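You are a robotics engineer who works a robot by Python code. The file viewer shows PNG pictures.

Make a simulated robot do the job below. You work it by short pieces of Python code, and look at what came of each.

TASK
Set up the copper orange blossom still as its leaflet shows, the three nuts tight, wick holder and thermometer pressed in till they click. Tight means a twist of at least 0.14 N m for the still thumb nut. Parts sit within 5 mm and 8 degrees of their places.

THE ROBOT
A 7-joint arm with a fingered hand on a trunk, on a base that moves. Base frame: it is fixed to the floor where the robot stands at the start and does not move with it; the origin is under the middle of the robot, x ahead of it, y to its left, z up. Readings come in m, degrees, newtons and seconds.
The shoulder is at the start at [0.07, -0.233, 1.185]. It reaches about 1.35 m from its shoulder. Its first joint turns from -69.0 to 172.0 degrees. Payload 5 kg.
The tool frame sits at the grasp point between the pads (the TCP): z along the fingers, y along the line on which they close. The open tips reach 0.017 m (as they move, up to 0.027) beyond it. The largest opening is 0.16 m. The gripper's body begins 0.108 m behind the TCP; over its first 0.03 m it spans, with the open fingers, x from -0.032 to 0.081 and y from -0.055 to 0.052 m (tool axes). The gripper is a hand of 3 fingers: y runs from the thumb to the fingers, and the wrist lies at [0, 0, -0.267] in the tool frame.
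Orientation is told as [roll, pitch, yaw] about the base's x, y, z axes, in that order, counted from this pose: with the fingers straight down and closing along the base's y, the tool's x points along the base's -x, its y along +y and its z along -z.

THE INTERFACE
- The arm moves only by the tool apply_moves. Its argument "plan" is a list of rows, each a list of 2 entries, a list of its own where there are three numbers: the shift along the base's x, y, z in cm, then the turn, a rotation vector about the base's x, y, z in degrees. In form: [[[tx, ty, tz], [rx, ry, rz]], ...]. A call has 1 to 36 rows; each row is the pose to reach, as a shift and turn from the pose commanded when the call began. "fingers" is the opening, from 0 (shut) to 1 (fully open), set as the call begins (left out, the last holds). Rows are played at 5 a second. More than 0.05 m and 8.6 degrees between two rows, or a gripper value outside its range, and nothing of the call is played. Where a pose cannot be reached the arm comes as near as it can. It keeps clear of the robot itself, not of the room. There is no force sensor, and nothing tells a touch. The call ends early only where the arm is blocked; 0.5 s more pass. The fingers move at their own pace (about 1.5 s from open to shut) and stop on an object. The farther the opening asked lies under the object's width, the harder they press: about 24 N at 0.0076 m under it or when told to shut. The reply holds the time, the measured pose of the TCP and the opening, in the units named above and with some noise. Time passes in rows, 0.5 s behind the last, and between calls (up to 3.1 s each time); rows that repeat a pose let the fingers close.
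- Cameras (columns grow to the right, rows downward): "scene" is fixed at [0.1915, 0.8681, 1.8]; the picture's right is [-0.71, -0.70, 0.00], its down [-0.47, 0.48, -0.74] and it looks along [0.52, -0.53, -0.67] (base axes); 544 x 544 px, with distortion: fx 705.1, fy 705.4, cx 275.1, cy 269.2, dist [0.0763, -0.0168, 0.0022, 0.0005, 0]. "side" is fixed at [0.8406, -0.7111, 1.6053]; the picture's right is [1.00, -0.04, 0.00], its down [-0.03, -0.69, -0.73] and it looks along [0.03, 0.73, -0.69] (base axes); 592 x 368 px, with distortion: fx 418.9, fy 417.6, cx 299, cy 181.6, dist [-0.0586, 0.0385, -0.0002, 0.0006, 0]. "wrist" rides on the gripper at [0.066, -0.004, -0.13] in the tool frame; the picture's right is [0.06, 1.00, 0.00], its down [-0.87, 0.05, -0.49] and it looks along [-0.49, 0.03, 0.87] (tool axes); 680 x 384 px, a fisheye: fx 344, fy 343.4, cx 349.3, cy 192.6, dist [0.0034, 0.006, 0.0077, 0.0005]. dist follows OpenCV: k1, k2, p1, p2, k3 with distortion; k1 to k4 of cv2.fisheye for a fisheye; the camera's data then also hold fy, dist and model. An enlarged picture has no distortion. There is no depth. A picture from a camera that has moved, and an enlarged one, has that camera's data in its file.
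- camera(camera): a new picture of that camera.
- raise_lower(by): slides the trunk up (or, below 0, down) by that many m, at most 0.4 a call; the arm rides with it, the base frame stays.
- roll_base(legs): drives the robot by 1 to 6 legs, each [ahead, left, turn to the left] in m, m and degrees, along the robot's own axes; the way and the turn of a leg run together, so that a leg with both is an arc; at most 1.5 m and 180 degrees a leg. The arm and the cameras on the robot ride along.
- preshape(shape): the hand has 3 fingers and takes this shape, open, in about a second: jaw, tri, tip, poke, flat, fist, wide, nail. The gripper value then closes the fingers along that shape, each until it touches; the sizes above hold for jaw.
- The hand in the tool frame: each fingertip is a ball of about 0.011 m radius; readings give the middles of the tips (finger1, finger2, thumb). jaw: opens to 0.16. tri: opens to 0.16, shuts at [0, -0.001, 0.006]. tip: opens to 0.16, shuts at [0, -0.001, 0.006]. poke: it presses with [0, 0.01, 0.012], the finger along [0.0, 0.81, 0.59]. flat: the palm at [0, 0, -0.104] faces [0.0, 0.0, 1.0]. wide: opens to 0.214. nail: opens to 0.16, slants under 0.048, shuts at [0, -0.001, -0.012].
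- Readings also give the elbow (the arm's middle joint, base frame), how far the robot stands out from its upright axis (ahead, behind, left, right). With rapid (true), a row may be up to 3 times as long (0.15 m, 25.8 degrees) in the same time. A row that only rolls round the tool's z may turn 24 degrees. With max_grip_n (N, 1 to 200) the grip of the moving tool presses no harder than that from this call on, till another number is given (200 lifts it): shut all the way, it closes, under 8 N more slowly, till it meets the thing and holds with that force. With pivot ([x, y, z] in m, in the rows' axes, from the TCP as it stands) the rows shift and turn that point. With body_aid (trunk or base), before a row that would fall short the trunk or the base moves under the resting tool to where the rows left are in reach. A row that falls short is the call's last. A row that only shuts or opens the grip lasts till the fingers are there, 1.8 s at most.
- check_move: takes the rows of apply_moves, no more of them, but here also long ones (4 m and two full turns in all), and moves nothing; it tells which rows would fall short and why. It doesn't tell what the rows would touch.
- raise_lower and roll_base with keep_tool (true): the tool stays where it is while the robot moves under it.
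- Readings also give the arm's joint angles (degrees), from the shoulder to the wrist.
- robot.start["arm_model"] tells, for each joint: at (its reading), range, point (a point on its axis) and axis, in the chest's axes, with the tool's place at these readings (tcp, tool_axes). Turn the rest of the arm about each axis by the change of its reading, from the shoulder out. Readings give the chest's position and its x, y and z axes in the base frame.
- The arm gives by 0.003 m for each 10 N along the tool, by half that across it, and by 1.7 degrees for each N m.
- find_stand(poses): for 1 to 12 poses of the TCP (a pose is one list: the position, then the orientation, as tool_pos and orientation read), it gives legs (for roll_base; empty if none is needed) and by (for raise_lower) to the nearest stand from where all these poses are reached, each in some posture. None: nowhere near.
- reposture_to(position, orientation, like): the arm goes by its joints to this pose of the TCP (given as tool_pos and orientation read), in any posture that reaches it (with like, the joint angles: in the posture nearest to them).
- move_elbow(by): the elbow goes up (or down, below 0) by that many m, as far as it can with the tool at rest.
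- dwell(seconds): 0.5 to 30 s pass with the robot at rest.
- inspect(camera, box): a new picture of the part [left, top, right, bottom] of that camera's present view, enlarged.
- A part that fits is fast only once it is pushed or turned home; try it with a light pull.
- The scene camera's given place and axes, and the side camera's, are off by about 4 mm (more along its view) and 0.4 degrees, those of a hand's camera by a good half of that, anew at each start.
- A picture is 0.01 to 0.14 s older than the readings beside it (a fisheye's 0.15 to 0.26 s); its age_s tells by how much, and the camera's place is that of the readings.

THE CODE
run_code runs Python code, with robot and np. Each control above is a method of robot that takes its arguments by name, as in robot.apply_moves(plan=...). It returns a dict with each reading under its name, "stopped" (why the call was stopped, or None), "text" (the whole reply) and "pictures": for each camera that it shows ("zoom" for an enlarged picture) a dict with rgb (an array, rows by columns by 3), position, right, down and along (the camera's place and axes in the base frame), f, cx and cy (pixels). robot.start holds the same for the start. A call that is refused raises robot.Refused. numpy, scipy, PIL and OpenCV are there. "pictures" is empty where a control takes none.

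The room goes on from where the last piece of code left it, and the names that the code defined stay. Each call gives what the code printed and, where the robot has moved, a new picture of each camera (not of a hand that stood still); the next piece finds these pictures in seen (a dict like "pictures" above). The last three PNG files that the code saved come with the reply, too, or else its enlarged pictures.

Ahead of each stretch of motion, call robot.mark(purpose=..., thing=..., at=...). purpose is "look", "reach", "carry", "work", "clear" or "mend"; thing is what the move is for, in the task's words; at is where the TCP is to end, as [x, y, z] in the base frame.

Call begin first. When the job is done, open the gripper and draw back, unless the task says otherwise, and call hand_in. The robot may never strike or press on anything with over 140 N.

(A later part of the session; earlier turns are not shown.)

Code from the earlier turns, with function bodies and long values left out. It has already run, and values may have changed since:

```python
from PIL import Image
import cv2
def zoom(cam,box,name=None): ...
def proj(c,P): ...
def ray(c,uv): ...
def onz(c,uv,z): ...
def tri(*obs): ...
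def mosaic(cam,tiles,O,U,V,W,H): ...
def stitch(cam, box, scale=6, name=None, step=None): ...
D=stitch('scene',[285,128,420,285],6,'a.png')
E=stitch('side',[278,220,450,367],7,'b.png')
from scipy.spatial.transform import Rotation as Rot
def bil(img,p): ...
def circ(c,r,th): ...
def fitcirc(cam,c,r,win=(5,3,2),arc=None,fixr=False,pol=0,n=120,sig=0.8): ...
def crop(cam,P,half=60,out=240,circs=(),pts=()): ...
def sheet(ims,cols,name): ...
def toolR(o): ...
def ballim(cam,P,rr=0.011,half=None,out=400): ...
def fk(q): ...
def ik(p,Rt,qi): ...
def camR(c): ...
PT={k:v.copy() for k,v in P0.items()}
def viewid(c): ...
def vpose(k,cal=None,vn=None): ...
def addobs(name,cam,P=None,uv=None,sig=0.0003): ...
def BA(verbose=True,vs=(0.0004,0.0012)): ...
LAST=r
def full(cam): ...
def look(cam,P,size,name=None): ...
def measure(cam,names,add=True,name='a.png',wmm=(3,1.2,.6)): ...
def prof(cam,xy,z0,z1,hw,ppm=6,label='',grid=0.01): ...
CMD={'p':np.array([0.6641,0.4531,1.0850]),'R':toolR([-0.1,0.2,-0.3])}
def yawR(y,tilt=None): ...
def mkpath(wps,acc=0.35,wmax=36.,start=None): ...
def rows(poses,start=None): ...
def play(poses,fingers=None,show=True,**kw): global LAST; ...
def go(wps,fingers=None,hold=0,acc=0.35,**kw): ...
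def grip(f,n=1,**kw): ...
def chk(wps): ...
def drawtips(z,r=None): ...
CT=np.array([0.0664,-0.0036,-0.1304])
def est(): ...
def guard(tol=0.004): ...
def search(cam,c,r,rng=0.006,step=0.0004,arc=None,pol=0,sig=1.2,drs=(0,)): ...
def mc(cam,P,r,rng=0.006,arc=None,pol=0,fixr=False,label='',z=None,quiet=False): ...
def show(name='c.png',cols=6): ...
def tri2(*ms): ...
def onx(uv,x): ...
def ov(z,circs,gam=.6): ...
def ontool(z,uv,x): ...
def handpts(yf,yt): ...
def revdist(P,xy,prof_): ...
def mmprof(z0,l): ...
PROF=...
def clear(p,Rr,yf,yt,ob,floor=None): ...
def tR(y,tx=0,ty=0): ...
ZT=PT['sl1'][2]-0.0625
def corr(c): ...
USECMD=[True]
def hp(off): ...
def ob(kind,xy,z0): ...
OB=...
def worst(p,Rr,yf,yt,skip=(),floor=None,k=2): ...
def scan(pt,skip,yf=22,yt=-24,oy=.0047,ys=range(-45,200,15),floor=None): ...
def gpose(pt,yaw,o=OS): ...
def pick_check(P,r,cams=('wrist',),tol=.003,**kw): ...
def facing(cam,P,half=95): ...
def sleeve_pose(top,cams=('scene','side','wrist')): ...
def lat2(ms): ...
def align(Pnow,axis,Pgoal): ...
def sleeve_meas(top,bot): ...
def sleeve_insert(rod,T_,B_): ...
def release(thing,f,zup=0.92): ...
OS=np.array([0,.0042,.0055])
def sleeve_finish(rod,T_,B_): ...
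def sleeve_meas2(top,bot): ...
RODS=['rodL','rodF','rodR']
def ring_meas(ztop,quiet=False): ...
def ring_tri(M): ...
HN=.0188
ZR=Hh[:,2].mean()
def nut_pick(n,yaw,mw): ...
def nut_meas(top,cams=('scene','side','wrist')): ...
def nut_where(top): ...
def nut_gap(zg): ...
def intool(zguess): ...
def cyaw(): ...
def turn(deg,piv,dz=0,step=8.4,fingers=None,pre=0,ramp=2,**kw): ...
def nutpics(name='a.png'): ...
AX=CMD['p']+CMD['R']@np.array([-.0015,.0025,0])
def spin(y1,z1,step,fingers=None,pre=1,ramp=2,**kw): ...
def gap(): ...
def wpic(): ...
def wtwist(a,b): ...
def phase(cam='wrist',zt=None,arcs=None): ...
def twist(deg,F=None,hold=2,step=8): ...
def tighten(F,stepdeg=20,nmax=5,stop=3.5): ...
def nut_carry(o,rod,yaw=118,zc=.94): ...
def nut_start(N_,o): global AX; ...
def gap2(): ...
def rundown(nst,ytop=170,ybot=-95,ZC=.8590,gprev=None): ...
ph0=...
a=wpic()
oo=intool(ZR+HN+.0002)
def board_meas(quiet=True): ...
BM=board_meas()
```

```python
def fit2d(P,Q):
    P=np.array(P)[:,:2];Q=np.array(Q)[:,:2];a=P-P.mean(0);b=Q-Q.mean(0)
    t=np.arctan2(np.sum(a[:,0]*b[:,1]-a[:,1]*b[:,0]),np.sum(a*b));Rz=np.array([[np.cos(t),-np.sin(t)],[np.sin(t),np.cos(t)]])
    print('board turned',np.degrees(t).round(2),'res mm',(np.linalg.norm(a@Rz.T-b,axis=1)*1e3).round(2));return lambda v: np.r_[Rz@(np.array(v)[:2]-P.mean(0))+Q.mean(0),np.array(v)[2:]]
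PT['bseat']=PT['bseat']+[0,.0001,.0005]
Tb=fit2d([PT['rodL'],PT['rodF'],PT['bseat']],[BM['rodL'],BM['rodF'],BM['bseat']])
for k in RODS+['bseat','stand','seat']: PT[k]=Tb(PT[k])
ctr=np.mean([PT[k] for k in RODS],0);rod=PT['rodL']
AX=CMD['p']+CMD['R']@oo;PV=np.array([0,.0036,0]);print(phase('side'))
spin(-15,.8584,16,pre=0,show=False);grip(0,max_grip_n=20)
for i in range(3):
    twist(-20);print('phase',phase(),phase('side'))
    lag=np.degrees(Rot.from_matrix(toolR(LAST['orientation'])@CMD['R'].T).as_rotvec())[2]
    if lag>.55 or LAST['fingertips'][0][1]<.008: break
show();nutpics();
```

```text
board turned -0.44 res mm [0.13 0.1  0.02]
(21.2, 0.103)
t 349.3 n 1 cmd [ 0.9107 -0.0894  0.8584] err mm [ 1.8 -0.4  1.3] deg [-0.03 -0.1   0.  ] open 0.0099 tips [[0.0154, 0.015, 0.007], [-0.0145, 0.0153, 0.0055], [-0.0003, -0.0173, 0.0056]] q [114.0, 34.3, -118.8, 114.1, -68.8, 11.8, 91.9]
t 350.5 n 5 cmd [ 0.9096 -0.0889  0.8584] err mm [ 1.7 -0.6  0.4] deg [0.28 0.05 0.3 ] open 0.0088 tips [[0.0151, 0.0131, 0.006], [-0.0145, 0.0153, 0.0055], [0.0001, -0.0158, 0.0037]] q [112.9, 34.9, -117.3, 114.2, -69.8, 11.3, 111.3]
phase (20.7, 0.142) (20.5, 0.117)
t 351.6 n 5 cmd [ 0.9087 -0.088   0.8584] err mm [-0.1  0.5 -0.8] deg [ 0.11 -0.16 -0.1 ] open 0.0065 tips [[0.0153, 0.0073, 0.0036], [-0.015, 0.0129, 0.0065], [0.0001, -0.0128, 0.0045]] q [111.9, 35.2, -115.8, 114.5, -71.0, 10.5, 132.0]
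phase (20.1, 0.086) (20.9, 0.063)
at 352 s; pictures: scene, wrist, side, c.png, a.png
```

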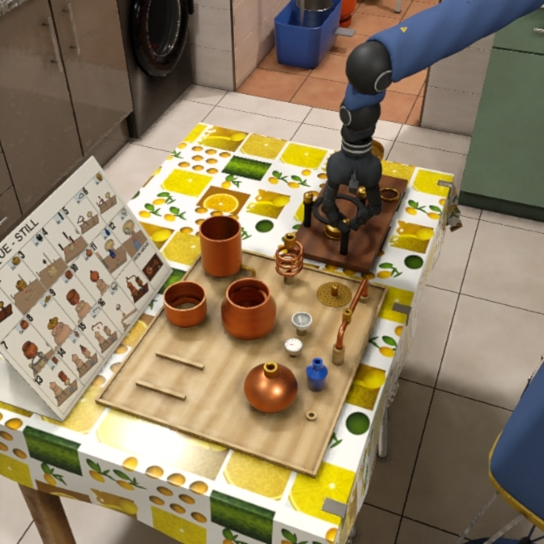

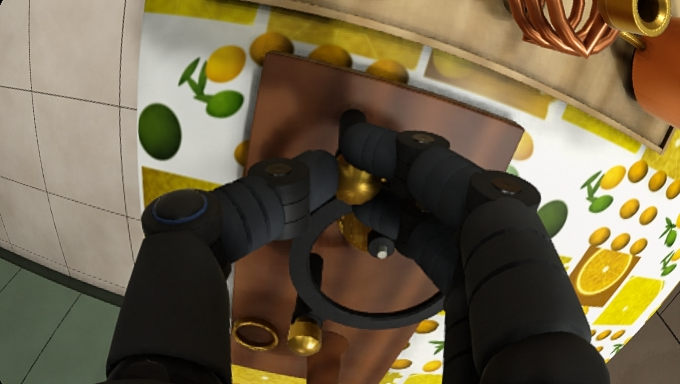

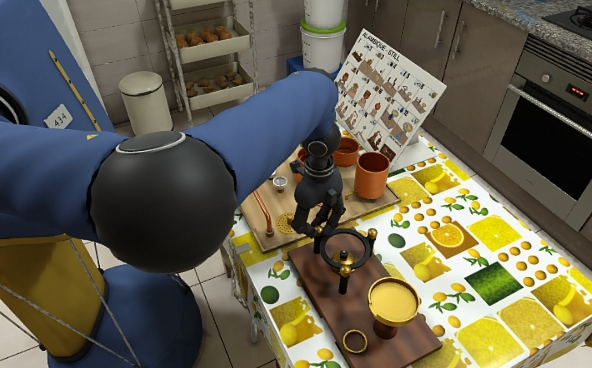

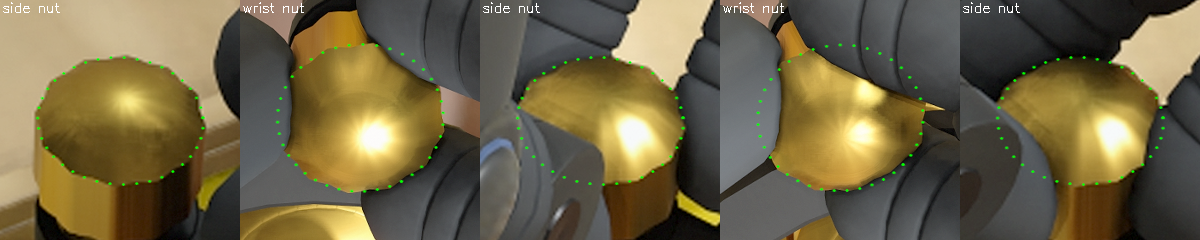

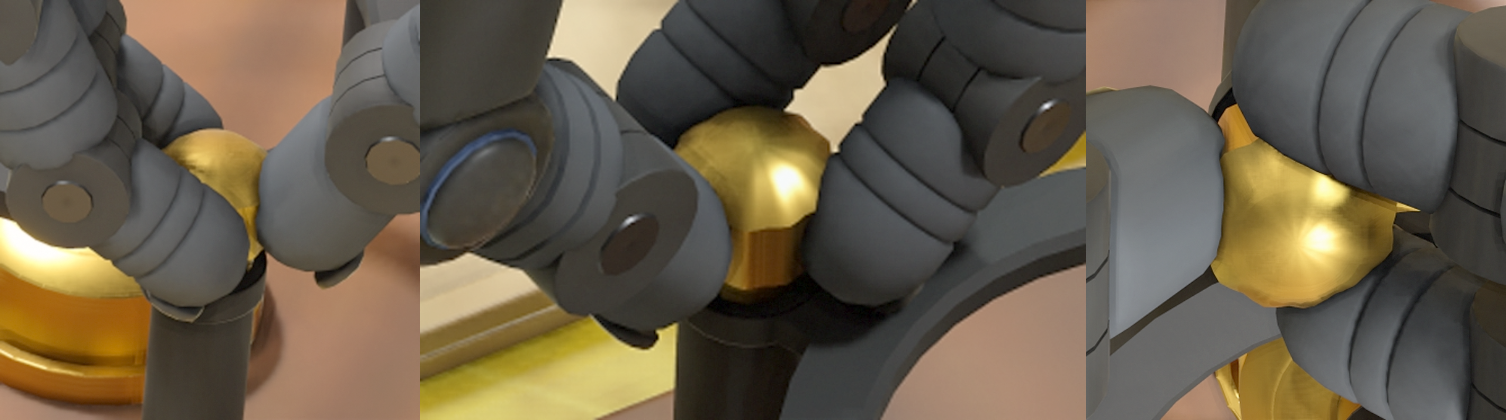

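```python
import inspect as _i
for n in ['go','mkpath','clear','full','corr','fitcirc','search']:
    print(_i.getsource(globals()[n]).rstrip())
print(PROF.keys(), OS, CT, PV, AX)
s1=robot.camera(camera='scene')['pictures']['scene'];s2=robot.camera(camera='side')['pictures']['side']
Image.fromarray(cv2.resize(s1['rgb'],None,fx=2,fy=2,interpolation=cv2.INTER_CUBIC)).save('a.png')
Image.fromarray(cv2.resize(s2['rgb'],None,fx=2,fy=2,interpolation=cv2.INTER_CUBIC)).save('b.png')
z=look('side',[1.07,0.40,0.88],0.5,'c.png')
```

```text
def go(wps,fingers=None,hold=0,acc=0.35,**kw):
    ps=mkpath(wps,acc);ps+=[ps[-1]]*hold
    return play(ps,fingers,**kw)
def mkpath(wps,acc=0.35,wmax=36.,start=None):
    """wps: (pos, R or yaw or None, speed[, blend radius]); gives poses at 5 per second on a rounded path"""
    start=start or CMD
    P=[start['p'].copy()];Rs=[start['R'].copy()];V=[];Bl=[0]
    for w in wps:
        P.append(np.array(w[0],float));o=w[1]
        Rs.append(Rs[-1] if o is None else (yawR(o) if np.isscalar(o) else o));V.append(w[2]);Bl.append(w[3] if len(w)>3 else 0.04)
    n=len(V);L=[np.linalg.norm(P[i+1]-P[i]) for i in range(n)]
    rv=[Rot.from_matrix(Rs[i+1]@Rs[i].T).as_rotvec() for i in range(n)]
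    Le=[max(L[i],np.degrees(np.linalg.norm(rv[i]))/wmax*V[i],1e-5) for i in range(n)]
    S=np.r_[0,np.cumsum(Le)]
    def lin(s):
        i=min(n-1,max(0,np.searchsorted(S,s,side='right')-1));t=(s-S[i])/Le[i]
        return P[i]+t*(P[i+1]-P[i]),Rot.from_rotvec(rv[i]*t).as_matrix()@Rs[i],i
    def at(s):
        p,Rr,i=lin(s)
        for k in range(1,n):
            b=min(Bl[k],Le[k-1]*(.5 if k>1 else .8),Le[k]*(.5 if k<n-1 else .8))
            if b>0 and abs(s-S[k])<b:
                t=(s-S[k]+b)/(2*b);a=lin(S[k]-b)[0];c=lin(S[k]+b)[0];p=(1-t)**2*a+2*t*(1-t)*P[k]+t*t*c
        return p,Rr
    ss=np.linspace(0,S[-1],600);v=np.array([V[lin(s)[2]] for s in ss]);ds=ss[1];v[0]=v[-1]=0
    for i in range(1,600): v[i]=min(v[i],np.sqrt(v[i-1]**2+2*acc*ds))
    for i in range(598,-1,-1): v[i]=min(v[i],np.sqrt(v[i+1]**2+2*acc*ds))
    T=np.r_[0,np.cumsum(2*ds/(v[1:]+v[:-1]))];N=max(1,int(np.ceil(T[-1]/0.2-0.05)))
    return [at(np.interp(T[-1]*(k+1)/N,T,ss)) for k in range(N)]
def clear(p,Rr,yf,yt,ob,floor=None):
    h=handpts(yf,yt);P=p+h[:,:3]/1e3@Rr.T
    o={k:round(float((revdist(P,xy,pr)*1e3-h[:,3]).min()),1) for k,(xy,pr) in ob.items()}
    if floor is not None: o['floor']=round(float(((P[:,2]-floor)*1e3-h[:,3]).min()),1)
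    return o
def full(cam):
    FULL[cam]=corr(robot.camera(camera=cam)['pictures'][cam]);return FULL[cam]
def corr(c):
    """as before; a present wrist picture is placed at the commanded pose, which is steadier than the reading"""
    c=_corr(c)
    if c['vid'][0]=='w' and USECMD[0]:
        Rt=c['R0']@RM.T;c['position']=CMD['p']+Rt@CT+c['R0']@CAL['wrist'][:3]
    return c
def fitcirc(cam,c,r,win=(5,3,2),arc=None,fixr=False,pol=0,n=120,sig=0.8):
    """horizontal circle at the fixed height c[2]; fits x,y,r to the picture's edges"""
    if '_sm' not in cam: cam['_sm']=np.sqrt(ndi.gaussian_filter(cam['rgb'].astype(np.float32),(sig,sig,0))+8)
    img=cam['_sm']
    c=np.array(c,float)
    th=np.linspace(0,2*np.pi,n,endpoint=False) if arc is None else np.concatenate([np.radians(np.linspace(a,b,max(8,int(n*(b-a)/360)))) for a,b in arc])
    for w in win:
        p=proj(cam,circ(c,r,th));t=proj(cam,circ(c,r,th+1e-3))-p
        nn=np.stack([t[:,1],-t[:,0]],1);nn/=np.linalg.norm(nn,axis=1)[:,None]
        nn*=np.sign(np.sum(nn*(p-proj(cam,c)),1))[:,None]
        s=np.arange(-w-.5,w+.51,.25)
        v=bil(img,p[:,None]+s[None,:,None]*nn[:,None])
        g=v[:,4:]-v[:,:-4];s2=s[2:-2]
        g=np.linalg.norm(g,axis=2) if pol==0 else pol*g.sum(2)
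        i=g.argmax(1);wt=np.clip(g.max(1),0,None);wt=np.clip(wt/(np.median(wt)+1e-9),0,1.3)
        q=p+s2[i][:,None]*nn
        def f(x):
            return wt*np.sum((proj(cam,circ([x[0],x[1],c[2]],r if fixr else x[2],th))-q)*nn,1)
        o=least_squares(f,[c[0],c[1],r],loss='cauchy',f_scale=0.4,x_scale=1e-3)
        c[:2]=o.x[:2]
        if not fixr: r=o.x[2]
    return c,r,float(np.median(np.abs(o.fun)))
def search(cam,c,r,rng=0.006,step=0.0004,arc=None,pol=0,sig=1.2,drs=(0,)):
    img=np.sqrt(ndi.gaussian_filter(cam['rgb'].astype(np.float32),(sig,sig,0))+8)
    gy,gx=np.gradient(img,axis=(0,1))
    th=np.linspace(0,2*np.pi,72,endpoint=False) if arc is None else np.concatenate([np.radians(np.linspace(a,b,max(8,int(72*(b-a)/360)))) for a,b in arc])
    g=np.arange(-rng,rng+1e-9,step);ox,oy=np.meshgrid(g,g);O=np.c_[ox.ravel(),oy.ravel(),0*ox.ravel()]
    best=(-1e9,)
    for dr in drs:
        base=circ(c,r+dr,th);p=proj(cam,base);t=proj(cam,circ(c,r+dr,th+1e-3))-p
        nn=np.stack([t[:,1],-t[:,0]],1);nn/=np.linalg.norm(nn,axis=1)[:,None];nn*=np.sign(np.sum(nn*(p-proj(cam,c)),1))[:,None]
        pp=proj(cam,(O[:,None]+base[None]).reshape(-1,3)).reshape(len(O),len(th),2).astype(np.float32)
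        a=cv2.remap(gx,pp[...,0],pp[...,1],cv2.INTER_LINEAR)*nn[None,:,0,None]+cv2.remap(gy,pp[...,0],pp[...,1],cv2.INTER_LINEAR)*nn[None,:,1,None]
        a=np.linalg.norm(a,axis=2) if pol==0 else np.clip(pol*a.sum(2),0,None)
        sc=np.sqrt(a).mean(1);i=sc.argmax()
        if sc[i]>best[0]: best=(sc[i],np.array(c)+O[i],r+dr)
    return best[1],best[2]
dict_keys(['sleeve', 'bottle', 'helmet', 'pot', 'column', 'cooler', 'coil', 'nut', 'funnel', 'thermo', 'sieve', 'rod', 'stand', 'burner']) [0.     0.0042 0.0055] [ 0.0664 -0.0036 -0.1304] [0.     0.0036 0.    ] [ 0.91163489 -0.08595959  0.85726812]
at 352 s; pictures: a.png, b.png, c.png
```

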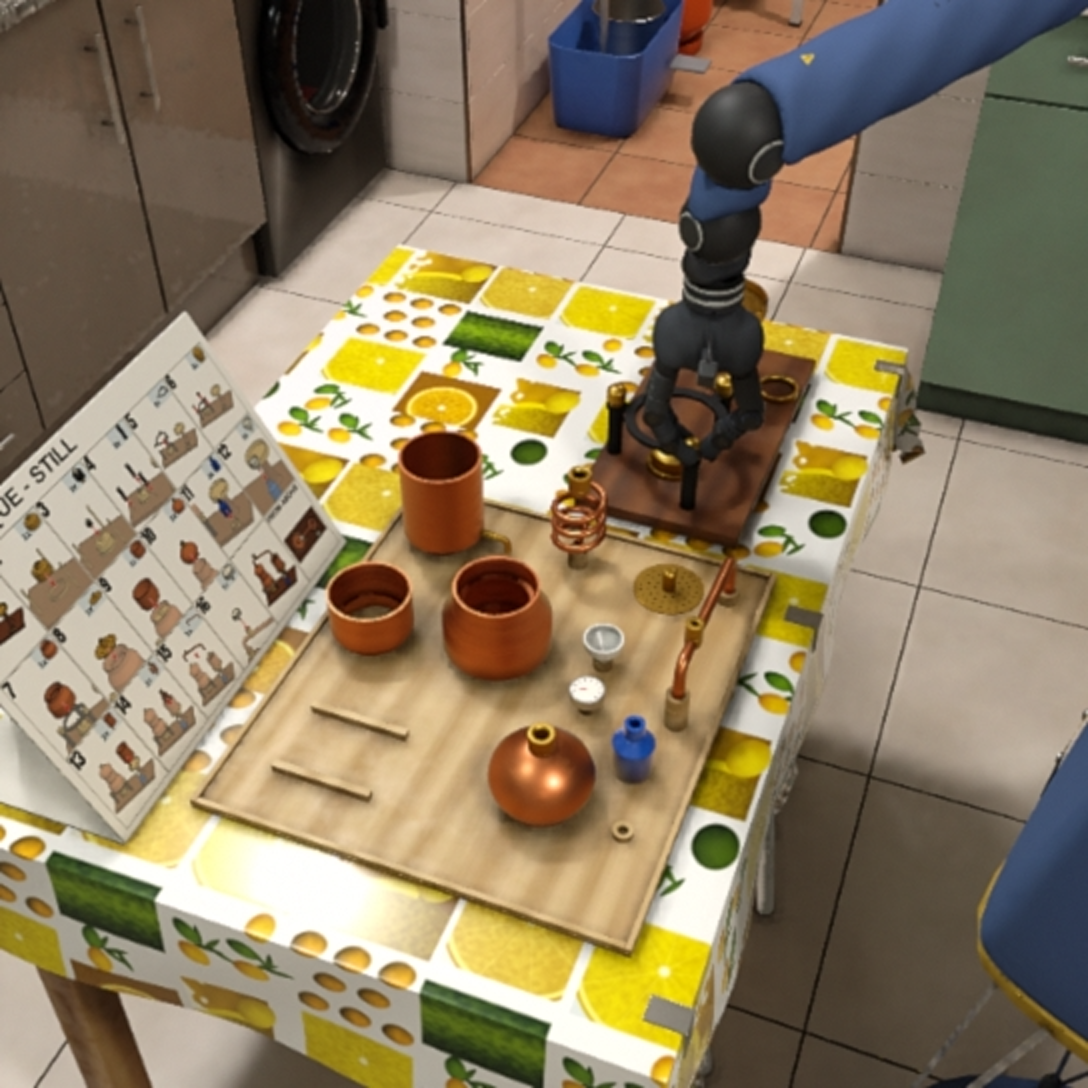

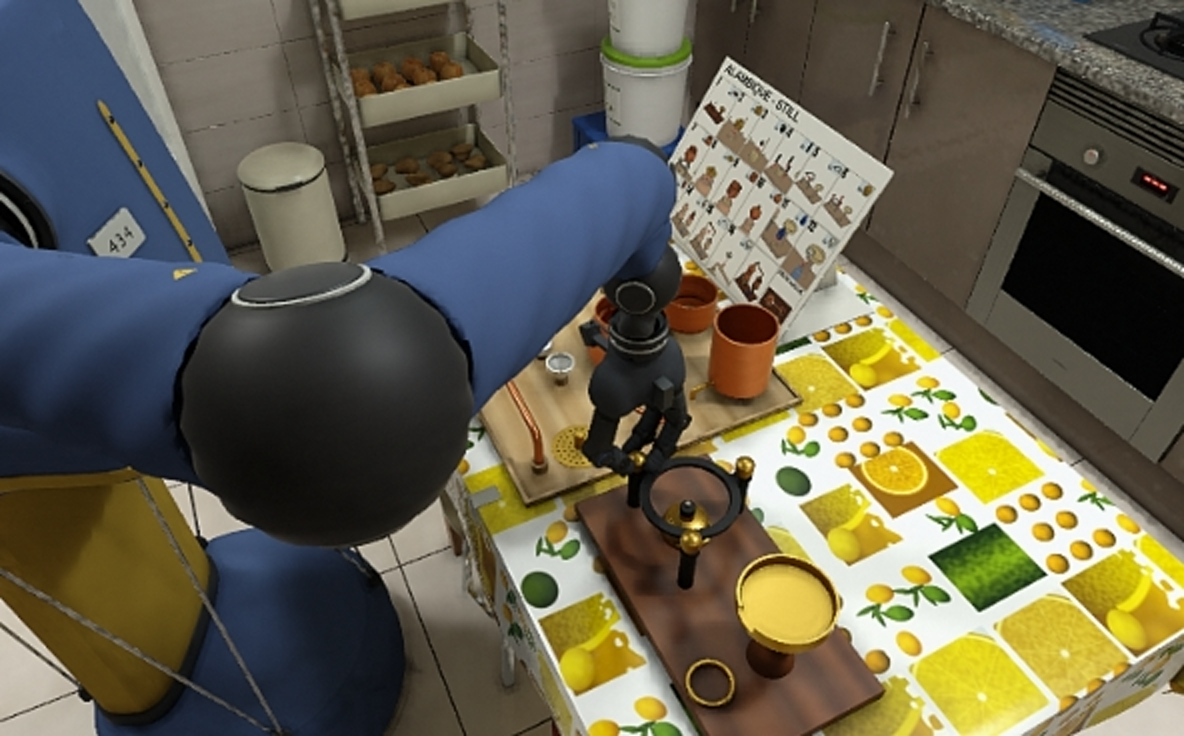

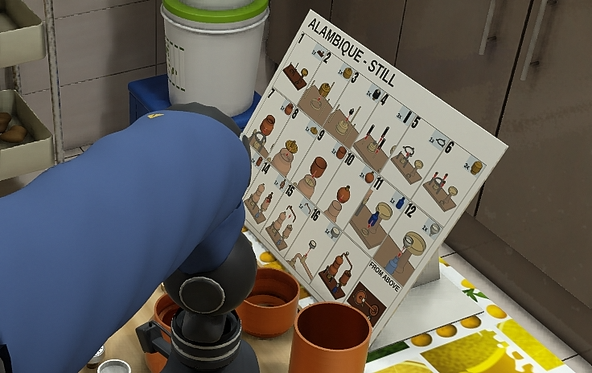

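```python
z1=zoom('scene',[0,290,90,380]);z2=zoom('scene',[55,230,145,320]);z3=zoom('scene',[30,320,120,420]);z4=zoom('scene',[85,255,175,345])
ims=[cv2.resize(z['rgb'],(800,800),interpolation=cv2.INTER_CUBIC) for z in (z1,z2,z3,z4)]
sheet(ims,2,'a.png')
for k,r in (('bseat',.0249),('stand',.0495)):
    m=mc('side',PT[k],r,label=k,rng=.003)
for k in ('rodF','rodR'):
    v=np.array([*PT[k][:2],ZR+HN]);m=mc('side',v,.011,label=k,rng=.004)
show()
print(ctr,ZR,HN,RODS)
```

```text
side bseat d mm [-0.05 -0.24] r 24.89 res 0.09
side stand d mm [-0.3   2.42] r 49.1 res 0.06
side rodF d mm [ 0.01 -0.04] r 10.94 res 0.08
side rodR d mm [-0.1  0.1] r 11.1 res 0.15
[ 0.97023717 -0.12876677  0.85121364] 0.8382681229518375 0.0188 ['rodL', 'rodF', 'rodR']
at 352 s; pictures: a.png, c.png
```

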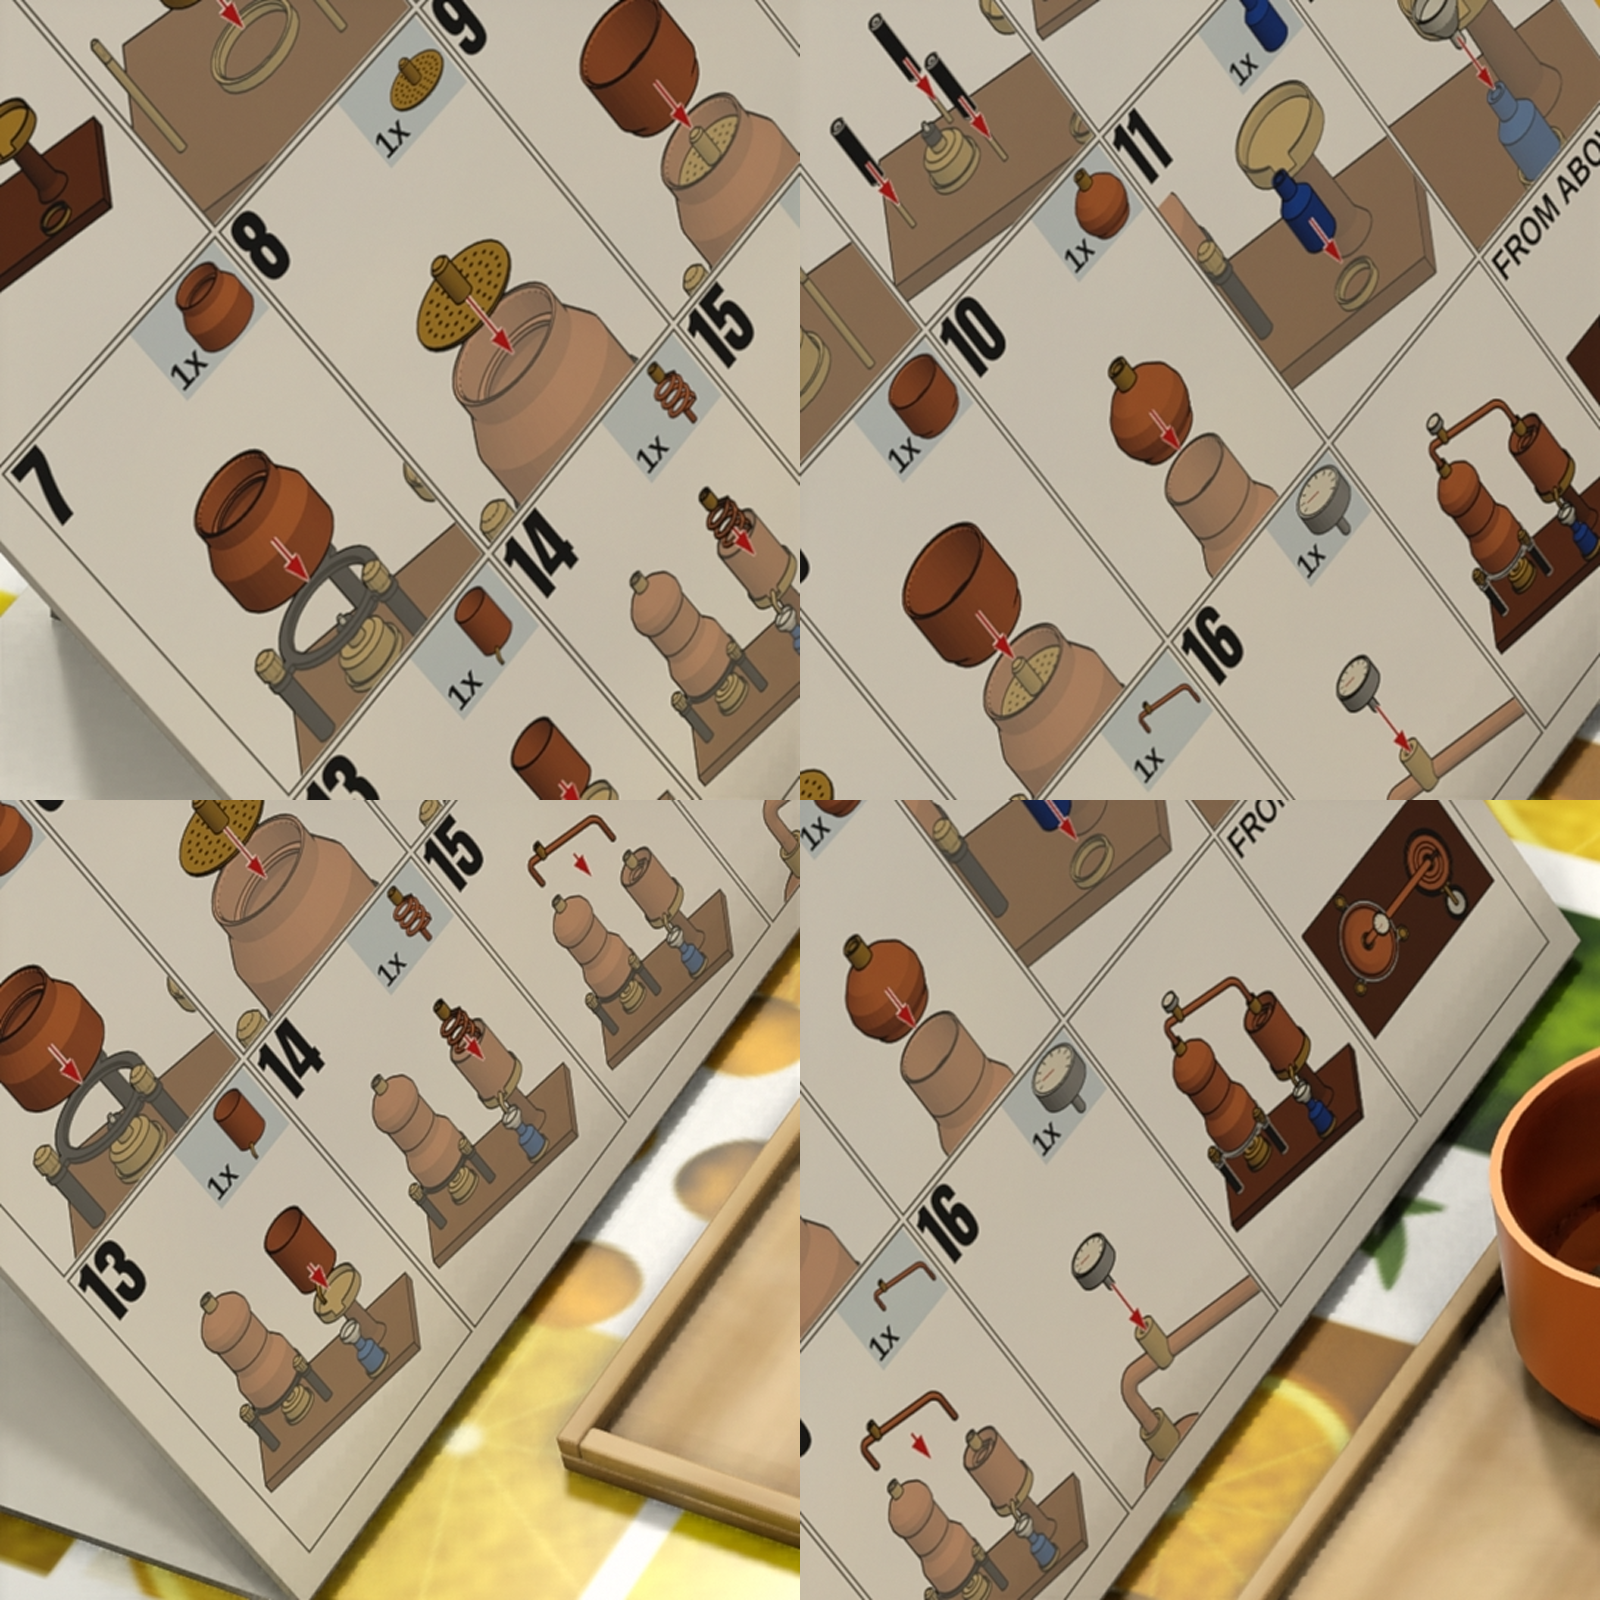

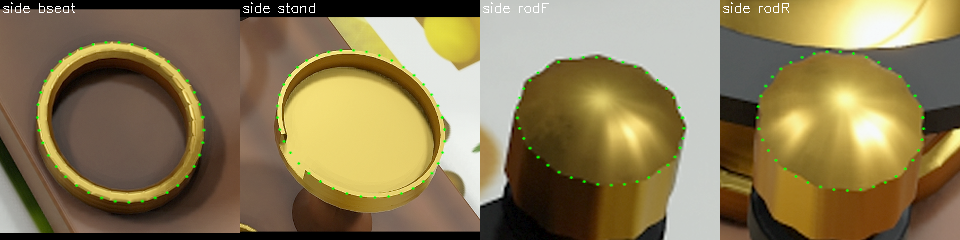

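```python
OB.pop('n3',None)
for k in ('rodF','rodR','rodL'):
    OB[k]=(PT[k][:2].copy(),[(0,.77),(.0088,.7700001),(.0088,.838),(.0112,.8385),(.0112,.857),(0,.863)])
for k in ('sR','sF','sL'): OB.pop(k,None)
OB['burner']=(ctr[:2].copy(),OB['burner'][1]);OB['stand']=(np.array([1.0418,-0.294]),OB['stand'][1])
POT=np.array([0.9166,0.2010,0.841])
m=mc('scene',POT,.0427,label='pot',rng=.004);show()
for zb in (0.832,0.835,0.838):
    print(zb,worst([POT[0],POT[1],zb+.0055],yawR(0),51.5,-53.6,k=3),worst([POT[0],POT[1],zb+.0055],yawR(0),70,-70,k=3))
z=look('scene',[POT[0],POT[1],.8],.2,'a.png')
```

```text
scene pot d mm [-0.59  0.6 ] r 42.38 res 0.03
0.832 [('pot', -0.2), ('column', 43.9), ('coil', 46.2)] [('pot', 16.6), ('coil', 37.0), ('column', 41.3)]
0.835 [('pot', -0.2), ('column', 44.5), ('coil', 47.1)] [('pot', 16.6), ('coil', 37.7), ('column', 42.4)]
0.838 [('pot', -0.2), ('column', 45.3), ('coil', 48.1)] [('pot', 16.6), ('coil', 38.4), ('column', 43.2)]
at 352 s; pictures: c.png, a.png
```

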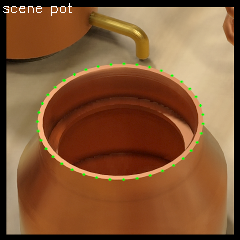

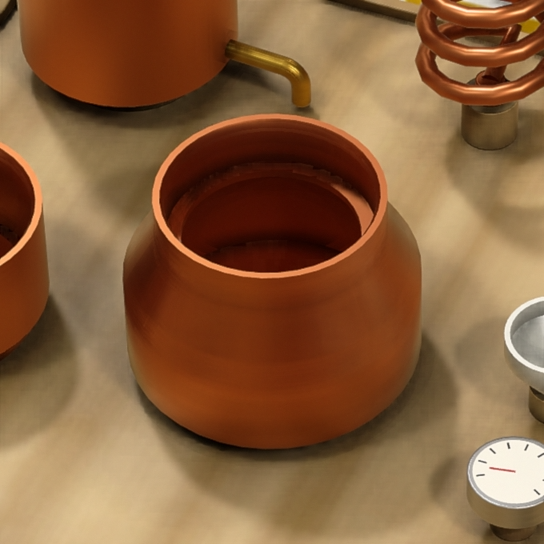

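```python
release('thumb nut',.17,0.925)
p=CMD['p'].copy()
go([([p[0],p[1],0.925],None,.15)])
POT=np.array([0.9164,0.2012,0.841])
robot.mark(purpose='reach',thing='pot',at=[0.9164,0.2012,0.8385])
YP=20
go([([0.912,0.05,0.94],-15,.25,.06),([POT[0],POT[1],0.925],YP,.25,.04),([POT[0],POT[1],0.875],YP,.12)],fingers=.72,max_grip_n=20)
est()
ms=[mc(c,POT,.0425,label='pot',rng=.004) for c in ('scene','side','wrist')];show()
```

```text
t 352.9 n 1 cmd [ 0.9087 -0.088   0.8584] err mm [1.  0.  0.5] deg [ 0.11 -0.16 -0.1 ] open 0.0289 tips [[0.0148, 0.0251, 0.0065], [-0.0151, 0.0238, 0.0063], [0.0001, -0.0261, 0.0046]] q [112.0, 35.2, -115.8, 114.4, -71.1, 10.6, 131.8]
t 354.4 n 5 cmd [ 0.9087 -0.088   0.925 ] err mm [ 2.6 -1.4  1. ] deg [ 0.25 -0.19 -0.  ] open 0.028 tips [[0.015, 0.024, 0.0053], [-0.0151, 0.0238, 0.0063], [0.0001, -0.0261, 0.0046]] q [119.4, 34.6, -117.5, 114.7, -70.9, 17.2, 132.1]
t 358.1 n 16 cmd [0.9164 0.2012 0.875 ] err mm [0.1 1.2 0.2] deg [0.09 0.03 0.  ] open 0.1135 tips [[0.0155, 0.0674, 0.0068], [-0.015, 0.0668, 0.0066], [-0.0005, -0.0705, 0.005]] q [115.5, 5.1, -117.3, 100.5, -61.1, 20.3, 74.3]
bias mm: reading [0.1 1.2 0.2] camera [ 0.8 -0.   0.2]
scene pot d mm [-0.4   0.45] r 42.39 res 0.03
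side pot d mm [-0.12 -0.36] r 42.27 res 0.05
wrist pot d mm [-0.28 -1.4 ] r 42.48 res 0.03
at 358 s; pictures: scene, wrist, side, c.png
```

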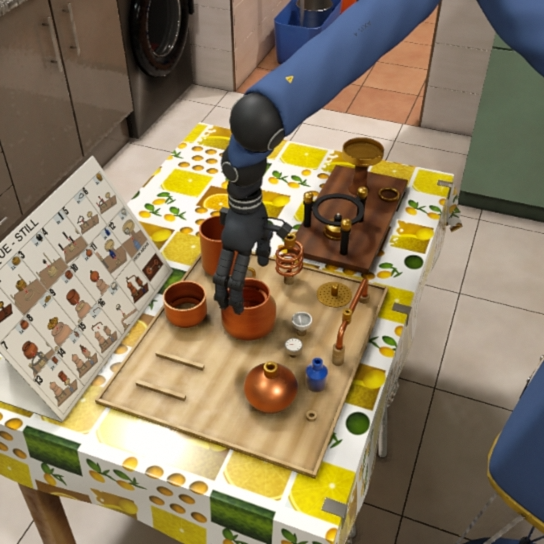

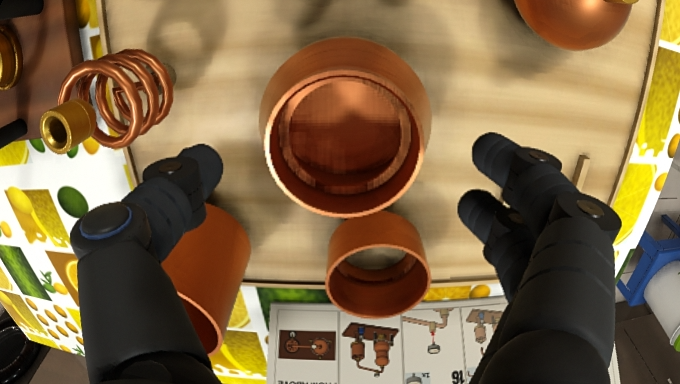

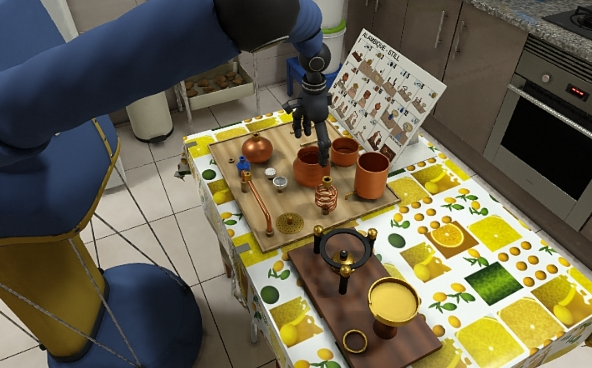

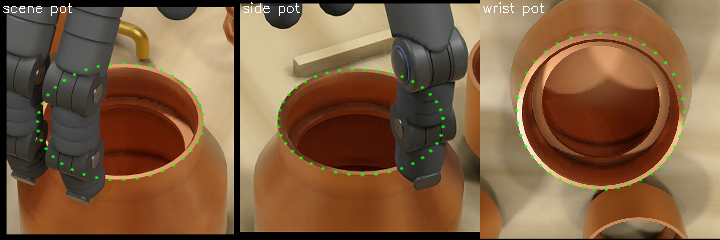

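```python
bm=board_meas()
RC=np.array([ctr[0],ctr[1],ZR])
for r in (.0475,.058):
    ms=[mc(c,RC,r,label='ring',rng=.003) for c in ('scene','side')];print(r,tri2(*ms),lat2(ms))
print(np.mean([bm[k] for k in RODS],0))
show()
robot.mark(purpose='reach',thing='pot',at=[0.9162,0.2000,0.8385])
go([([0.9162,0.2000,0.8385],None,.08)])
guard()
pick_check(np.array([0.9162,0.2000,.841]),.0425)
grip(0,max_grip_n=20)
est()
```

```text
rodL [-0.19  0.26  0.23] [0.07 0.07]
rodF [0.03 0.03 0.01] [0.02 0.02]
rodR [-0.01  0.16  0.13] [0.01 0.01]
scene bseat d mm [ 0.09 -0.16] r 25.02 res 0.06
side bseat d mm [-0.04 -0.25] r 24.88 res 0.09
bseat [ 0.02 -0.06 -0.03] [0.07 0.07]
scene stand d mm [ 0.47 -0.22] r 48.95 res 0.03
side stand d mm [-0.31  2.42] r 49.1 res 0.05
stand [-0.77  1.46  1.41] [0.06 0.06]
scene ring d mm [0.17 0.54] r 47.26 res 0.06
side ring d mm [0.42 0.74] r 47.05 res 0.13
0.0475 (array([ 0.97051433, -0.12816383,  0.83833665]), array([0.14, 0.14])) [ 0.97056753 -0.12843039]
scene ring d mm [0.05 0.57] r 57.82 res 0.07
side ring d mm [0.05 0.52] r 57.9 res 0.07
0.058 (array([ 0.97029729, -0.12822455,  0.83824369]), array([0., 0.])) [ 0.97029565 -0.12821633]
[ 0.97018017 -0.12861636  0.85719041]
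t 359.2 n 4 cmd [0.9162 0.2    0.8385] err mm [ 2.2 -0.8  1.3] deg [0.09 0.03 0.  ] open 0.1135 tips [[0.0155, 0.0674, 0.0068], [-0.015, 0.0668, 0.0066], [-0.0005, -0.0705, 0.005]] q [112.8, 4.8, -118.4, 100.2, -60.3, 17.6, 74.1]
wrist check d mm [-0.99  0.19] r 42.19 res 0.04
t 361.6 n 1 cmd [0.9162 0.2    0.8385] err mm [ 2.4 -0.9  1.1] deg [0.09 0.03 0.  ] open 0.076 tips [[0.0143, 0.0482, 0.0067], [-0.0147, 0.0465, 0.0065], [-0.0003, -0.0509, 0.0059]] q [112.8, 4.9, -118.4, 100.2, -60.3, 17.5, 74.1]
bias mm: reading [ 2.4 -0.9  1.1] camera [ 2.7  0.3 -0.7]
at 362 s; pictures: scene, wrist, side, c.png
```

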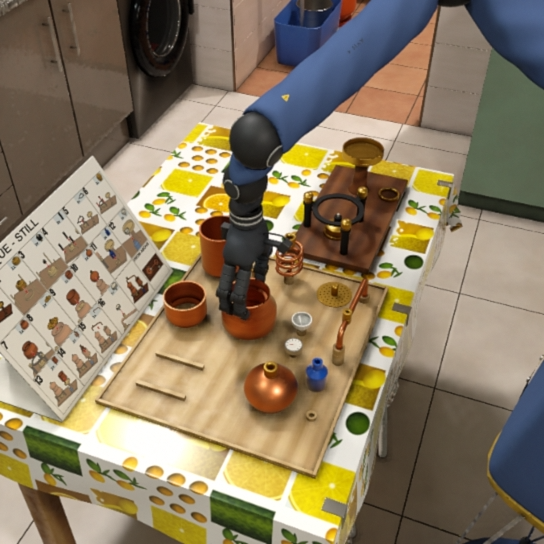

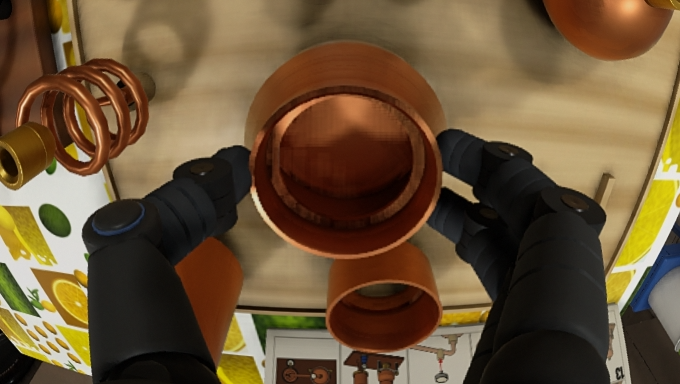

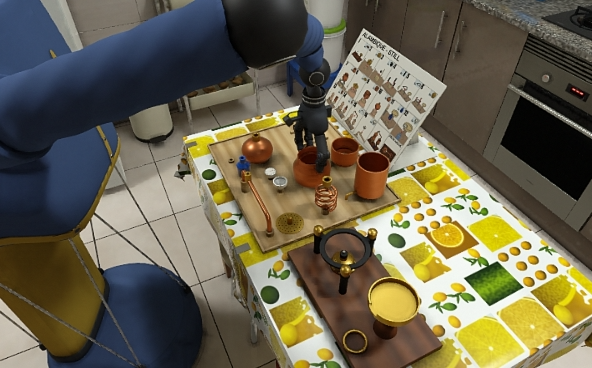

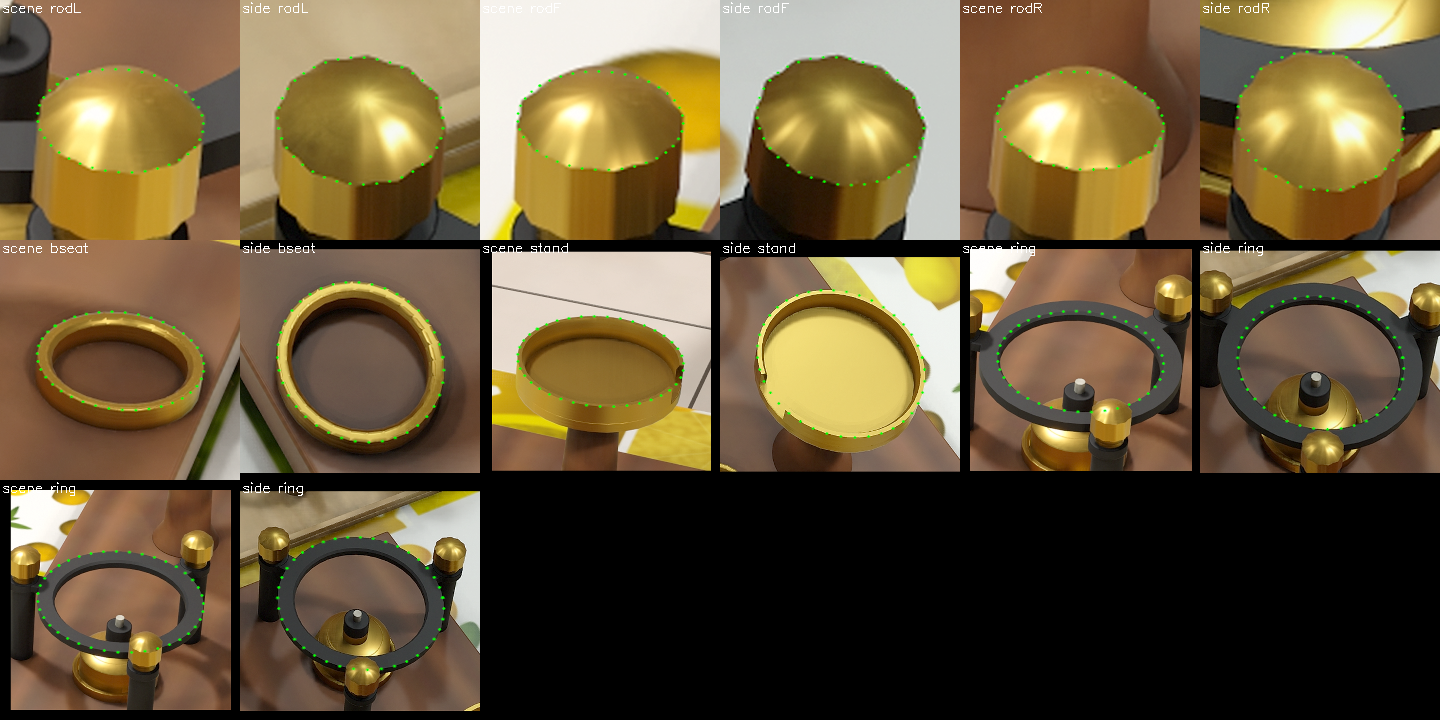

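```python
RC=np.array([0.9703,-0.1282,ZR]);STAND=np.array([1.0413,-0.2937,0.8879]);OB['stand']=(STAND[:2].copy(),OB['stand'][1])
OB.pop('pot')
print('sieve');scan([0.847,0.0196,0.776],('sieve',),yf=24,yt=-26,floor=ZT)
robot.mark(purpose='carry',thing='pot',at=[0.9703,-0.1282,0.915])
p=CMD['p'].copy()
go([([p[0],p[1],0.99],None,.16,.06),([RC[0],RC[1],0.99],None,.2,.03),([RC[0],RC[1],0.955],None,.1)])
est()
Pn=np.array([RC[0],RC[1],0.9575])
ms=[mc(c,Pn,.0424,label='pot',rng=.006) for c in ('scene','side','wrist')];print(tri2(*ms[:2]),tri2(*ms));show()
za=look('scene',[RC[0],RC[1],.89],.2);zb=look('side',[RC[0],RC[1],.89],.2);sheet([za['rgb'],cv2.resize(zb['rgb'],None,fx=1.47,fy=1.47)],2,'a.png')
```

```text
sieve
-45 [('pipe18', -5.1), ('pipe17', 4.1)]
-30 [('floor', 5.2), ('pipe18', 9.0)]
-15 [('floor', 5.2), ('pipe18', 21.0)]
0 [('floor', 5.2), ('pipe18', 31.2)]
15 [('floor', 5.2), ('pipe15', 32.4)]
30 [('floor', 5.2), ('pipe12', 22.5)]
45 [('floor', 5.2), ('pipe13', 10.4)]
60 [('pipe14', 0.7), ('pipe13', 1.4)]
75 [('pipe15', -5.4), ('pipe14', -3.1)]
90 [('pipe16', -6.2), ('pipe17', -6.1)]
105 [('pipe18', -6.9), ('coil', -6.8)]
120 [('pipe16', -6.7), ('coil', -5.2)]
135 [('pipe17', -6.3), ('pipe18', -6.2)]
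150 [('pipe18', -2.5), ('pipe17', 4.5)]
165 [('floor', 5.2), ('pipe18', 8.2)]
180 [('floor', 5.2), ('pipe18', 17.5)]
195 [('floor', 5.2), ('pipe18', 23.1)]
t 365.6 n 18 cmd [ 0.9703 -0.1282  0.955 ] err mm [0.5 0.4 0.4] deg [0.09 0.03 0.  ] open 0.0759 tips [[0.0143, 0.0482, 0.0067], [-0.0147, 0.0465, 0.0065], [-0.0003, -0.0509, 0.0059]] q [126.3, 32.2, -127.7, 106.6, -65.6, 23.9, 49.3]
bias mm: reading [0.5 0.4 0.4] camera [ 1.1 -1.7  0.4]
scene pot d mm [-0.74 -0.33] r 42.02 res 0.04
side pot d mm [-0.64 -0.05] r 42.17 res 0.07
wrist pot d mm [-0.48 -0.81] r 42.38 res 0.07
(array([ 0.96956059, -0.12841376,  0.95761731]), array([0.08, 0.08])) (array([ 0.96966895, -0.12871404,  0.95760333]), array([0.2 , 0.28, 0.33]))
at 366 s; pictures: scene, wrist, side, c.png, a.png
```

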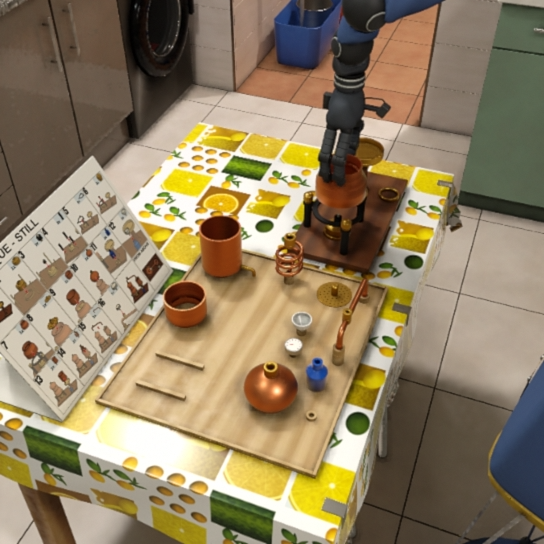

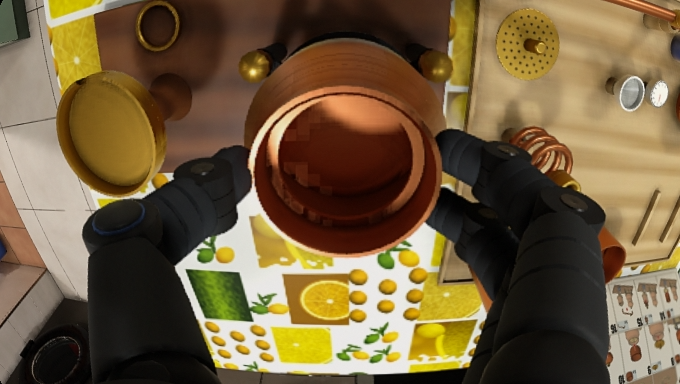

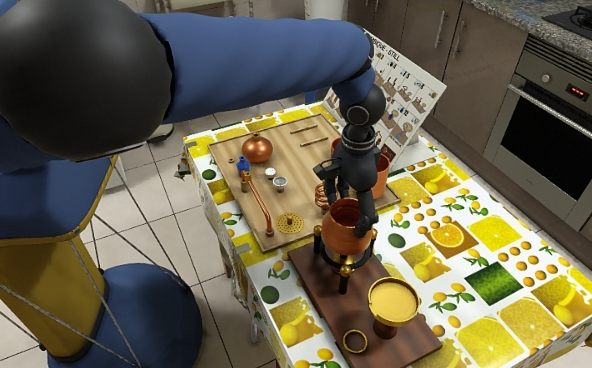

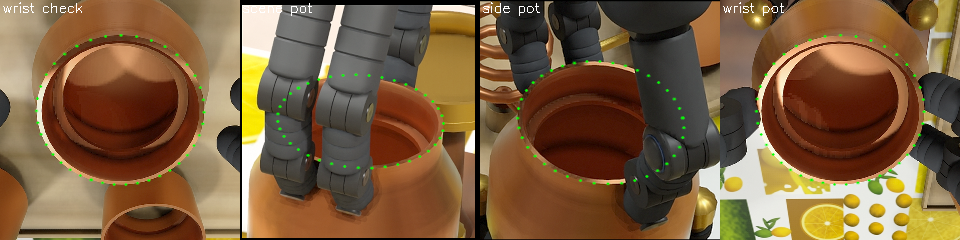

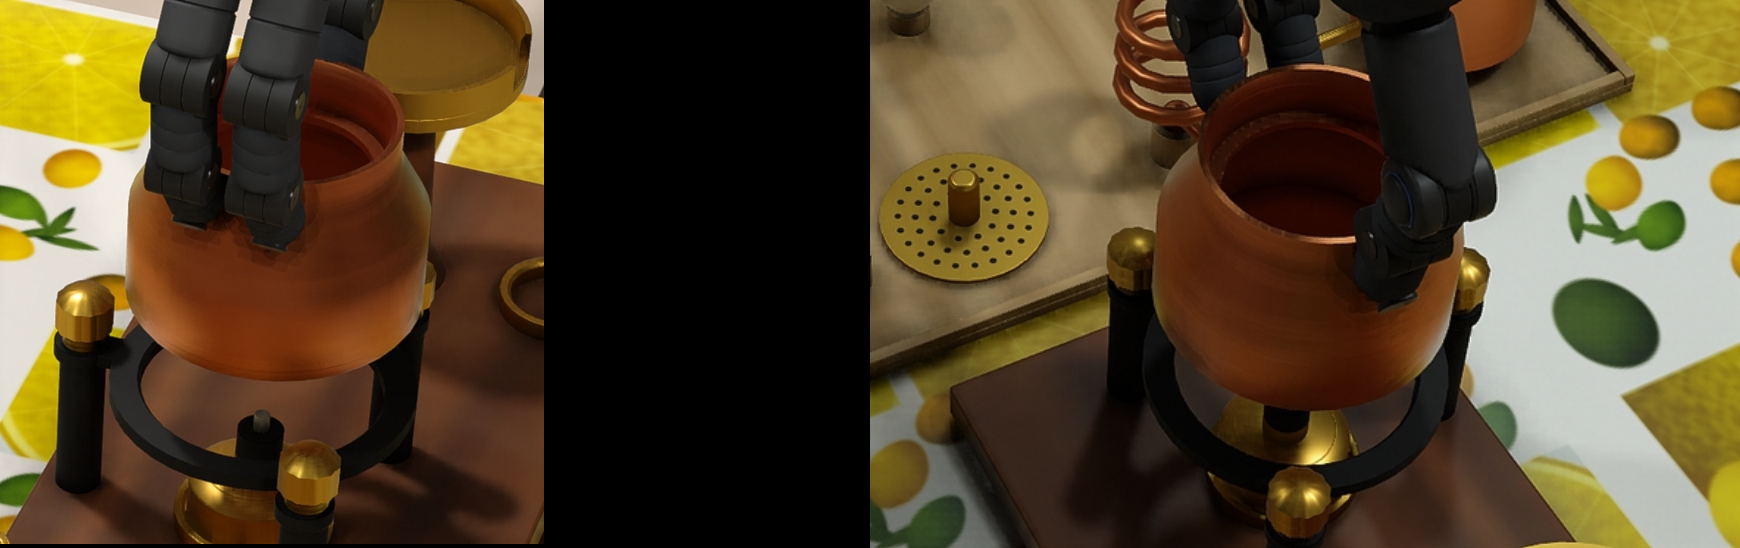

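```python
ptop=np.array([0.9696,-0.1284,0.9576]);zb0=ptop[2]-.0845
ims=[]
for cam in ('scene','side'):
    z=look(cam,[ptop[0],ptop[1],.9],.13)
    im=(255*(z['rgb']/255.)**0.55).astype(np.uint8);k=1.6 if cam=='scene' else 2.36
    im=cv2.resize(im,None,fx=k,fy=k,interpolation=cv2.INTER_CUBIC)
    for (r,h,col) in ((.046,0,(0,255,0)),(.05,.008,(0,255,255)),(.055,.022,(255,255,0)),(.055,.046,(255,0,255)),(.0424,.0845,(0,0,255))):
        a=facing(cam,ptop,100)[0]
        for q in proj(z,circ([ptop[0],ptop[1],zb0+h],r,np.radians(np.linspace(a[0],a[1],30)))): cv2.circle(im,(int((q[0]+.5)*k*16-8),int((q[1]+.5)*k*16-8)),20,col,-1,cv2.LINE_AA,4)
    ims.append(im)
sheet(ims,2,'a.png')
```

```text
at 366 s; pictures: none, as the robot has not moved
```

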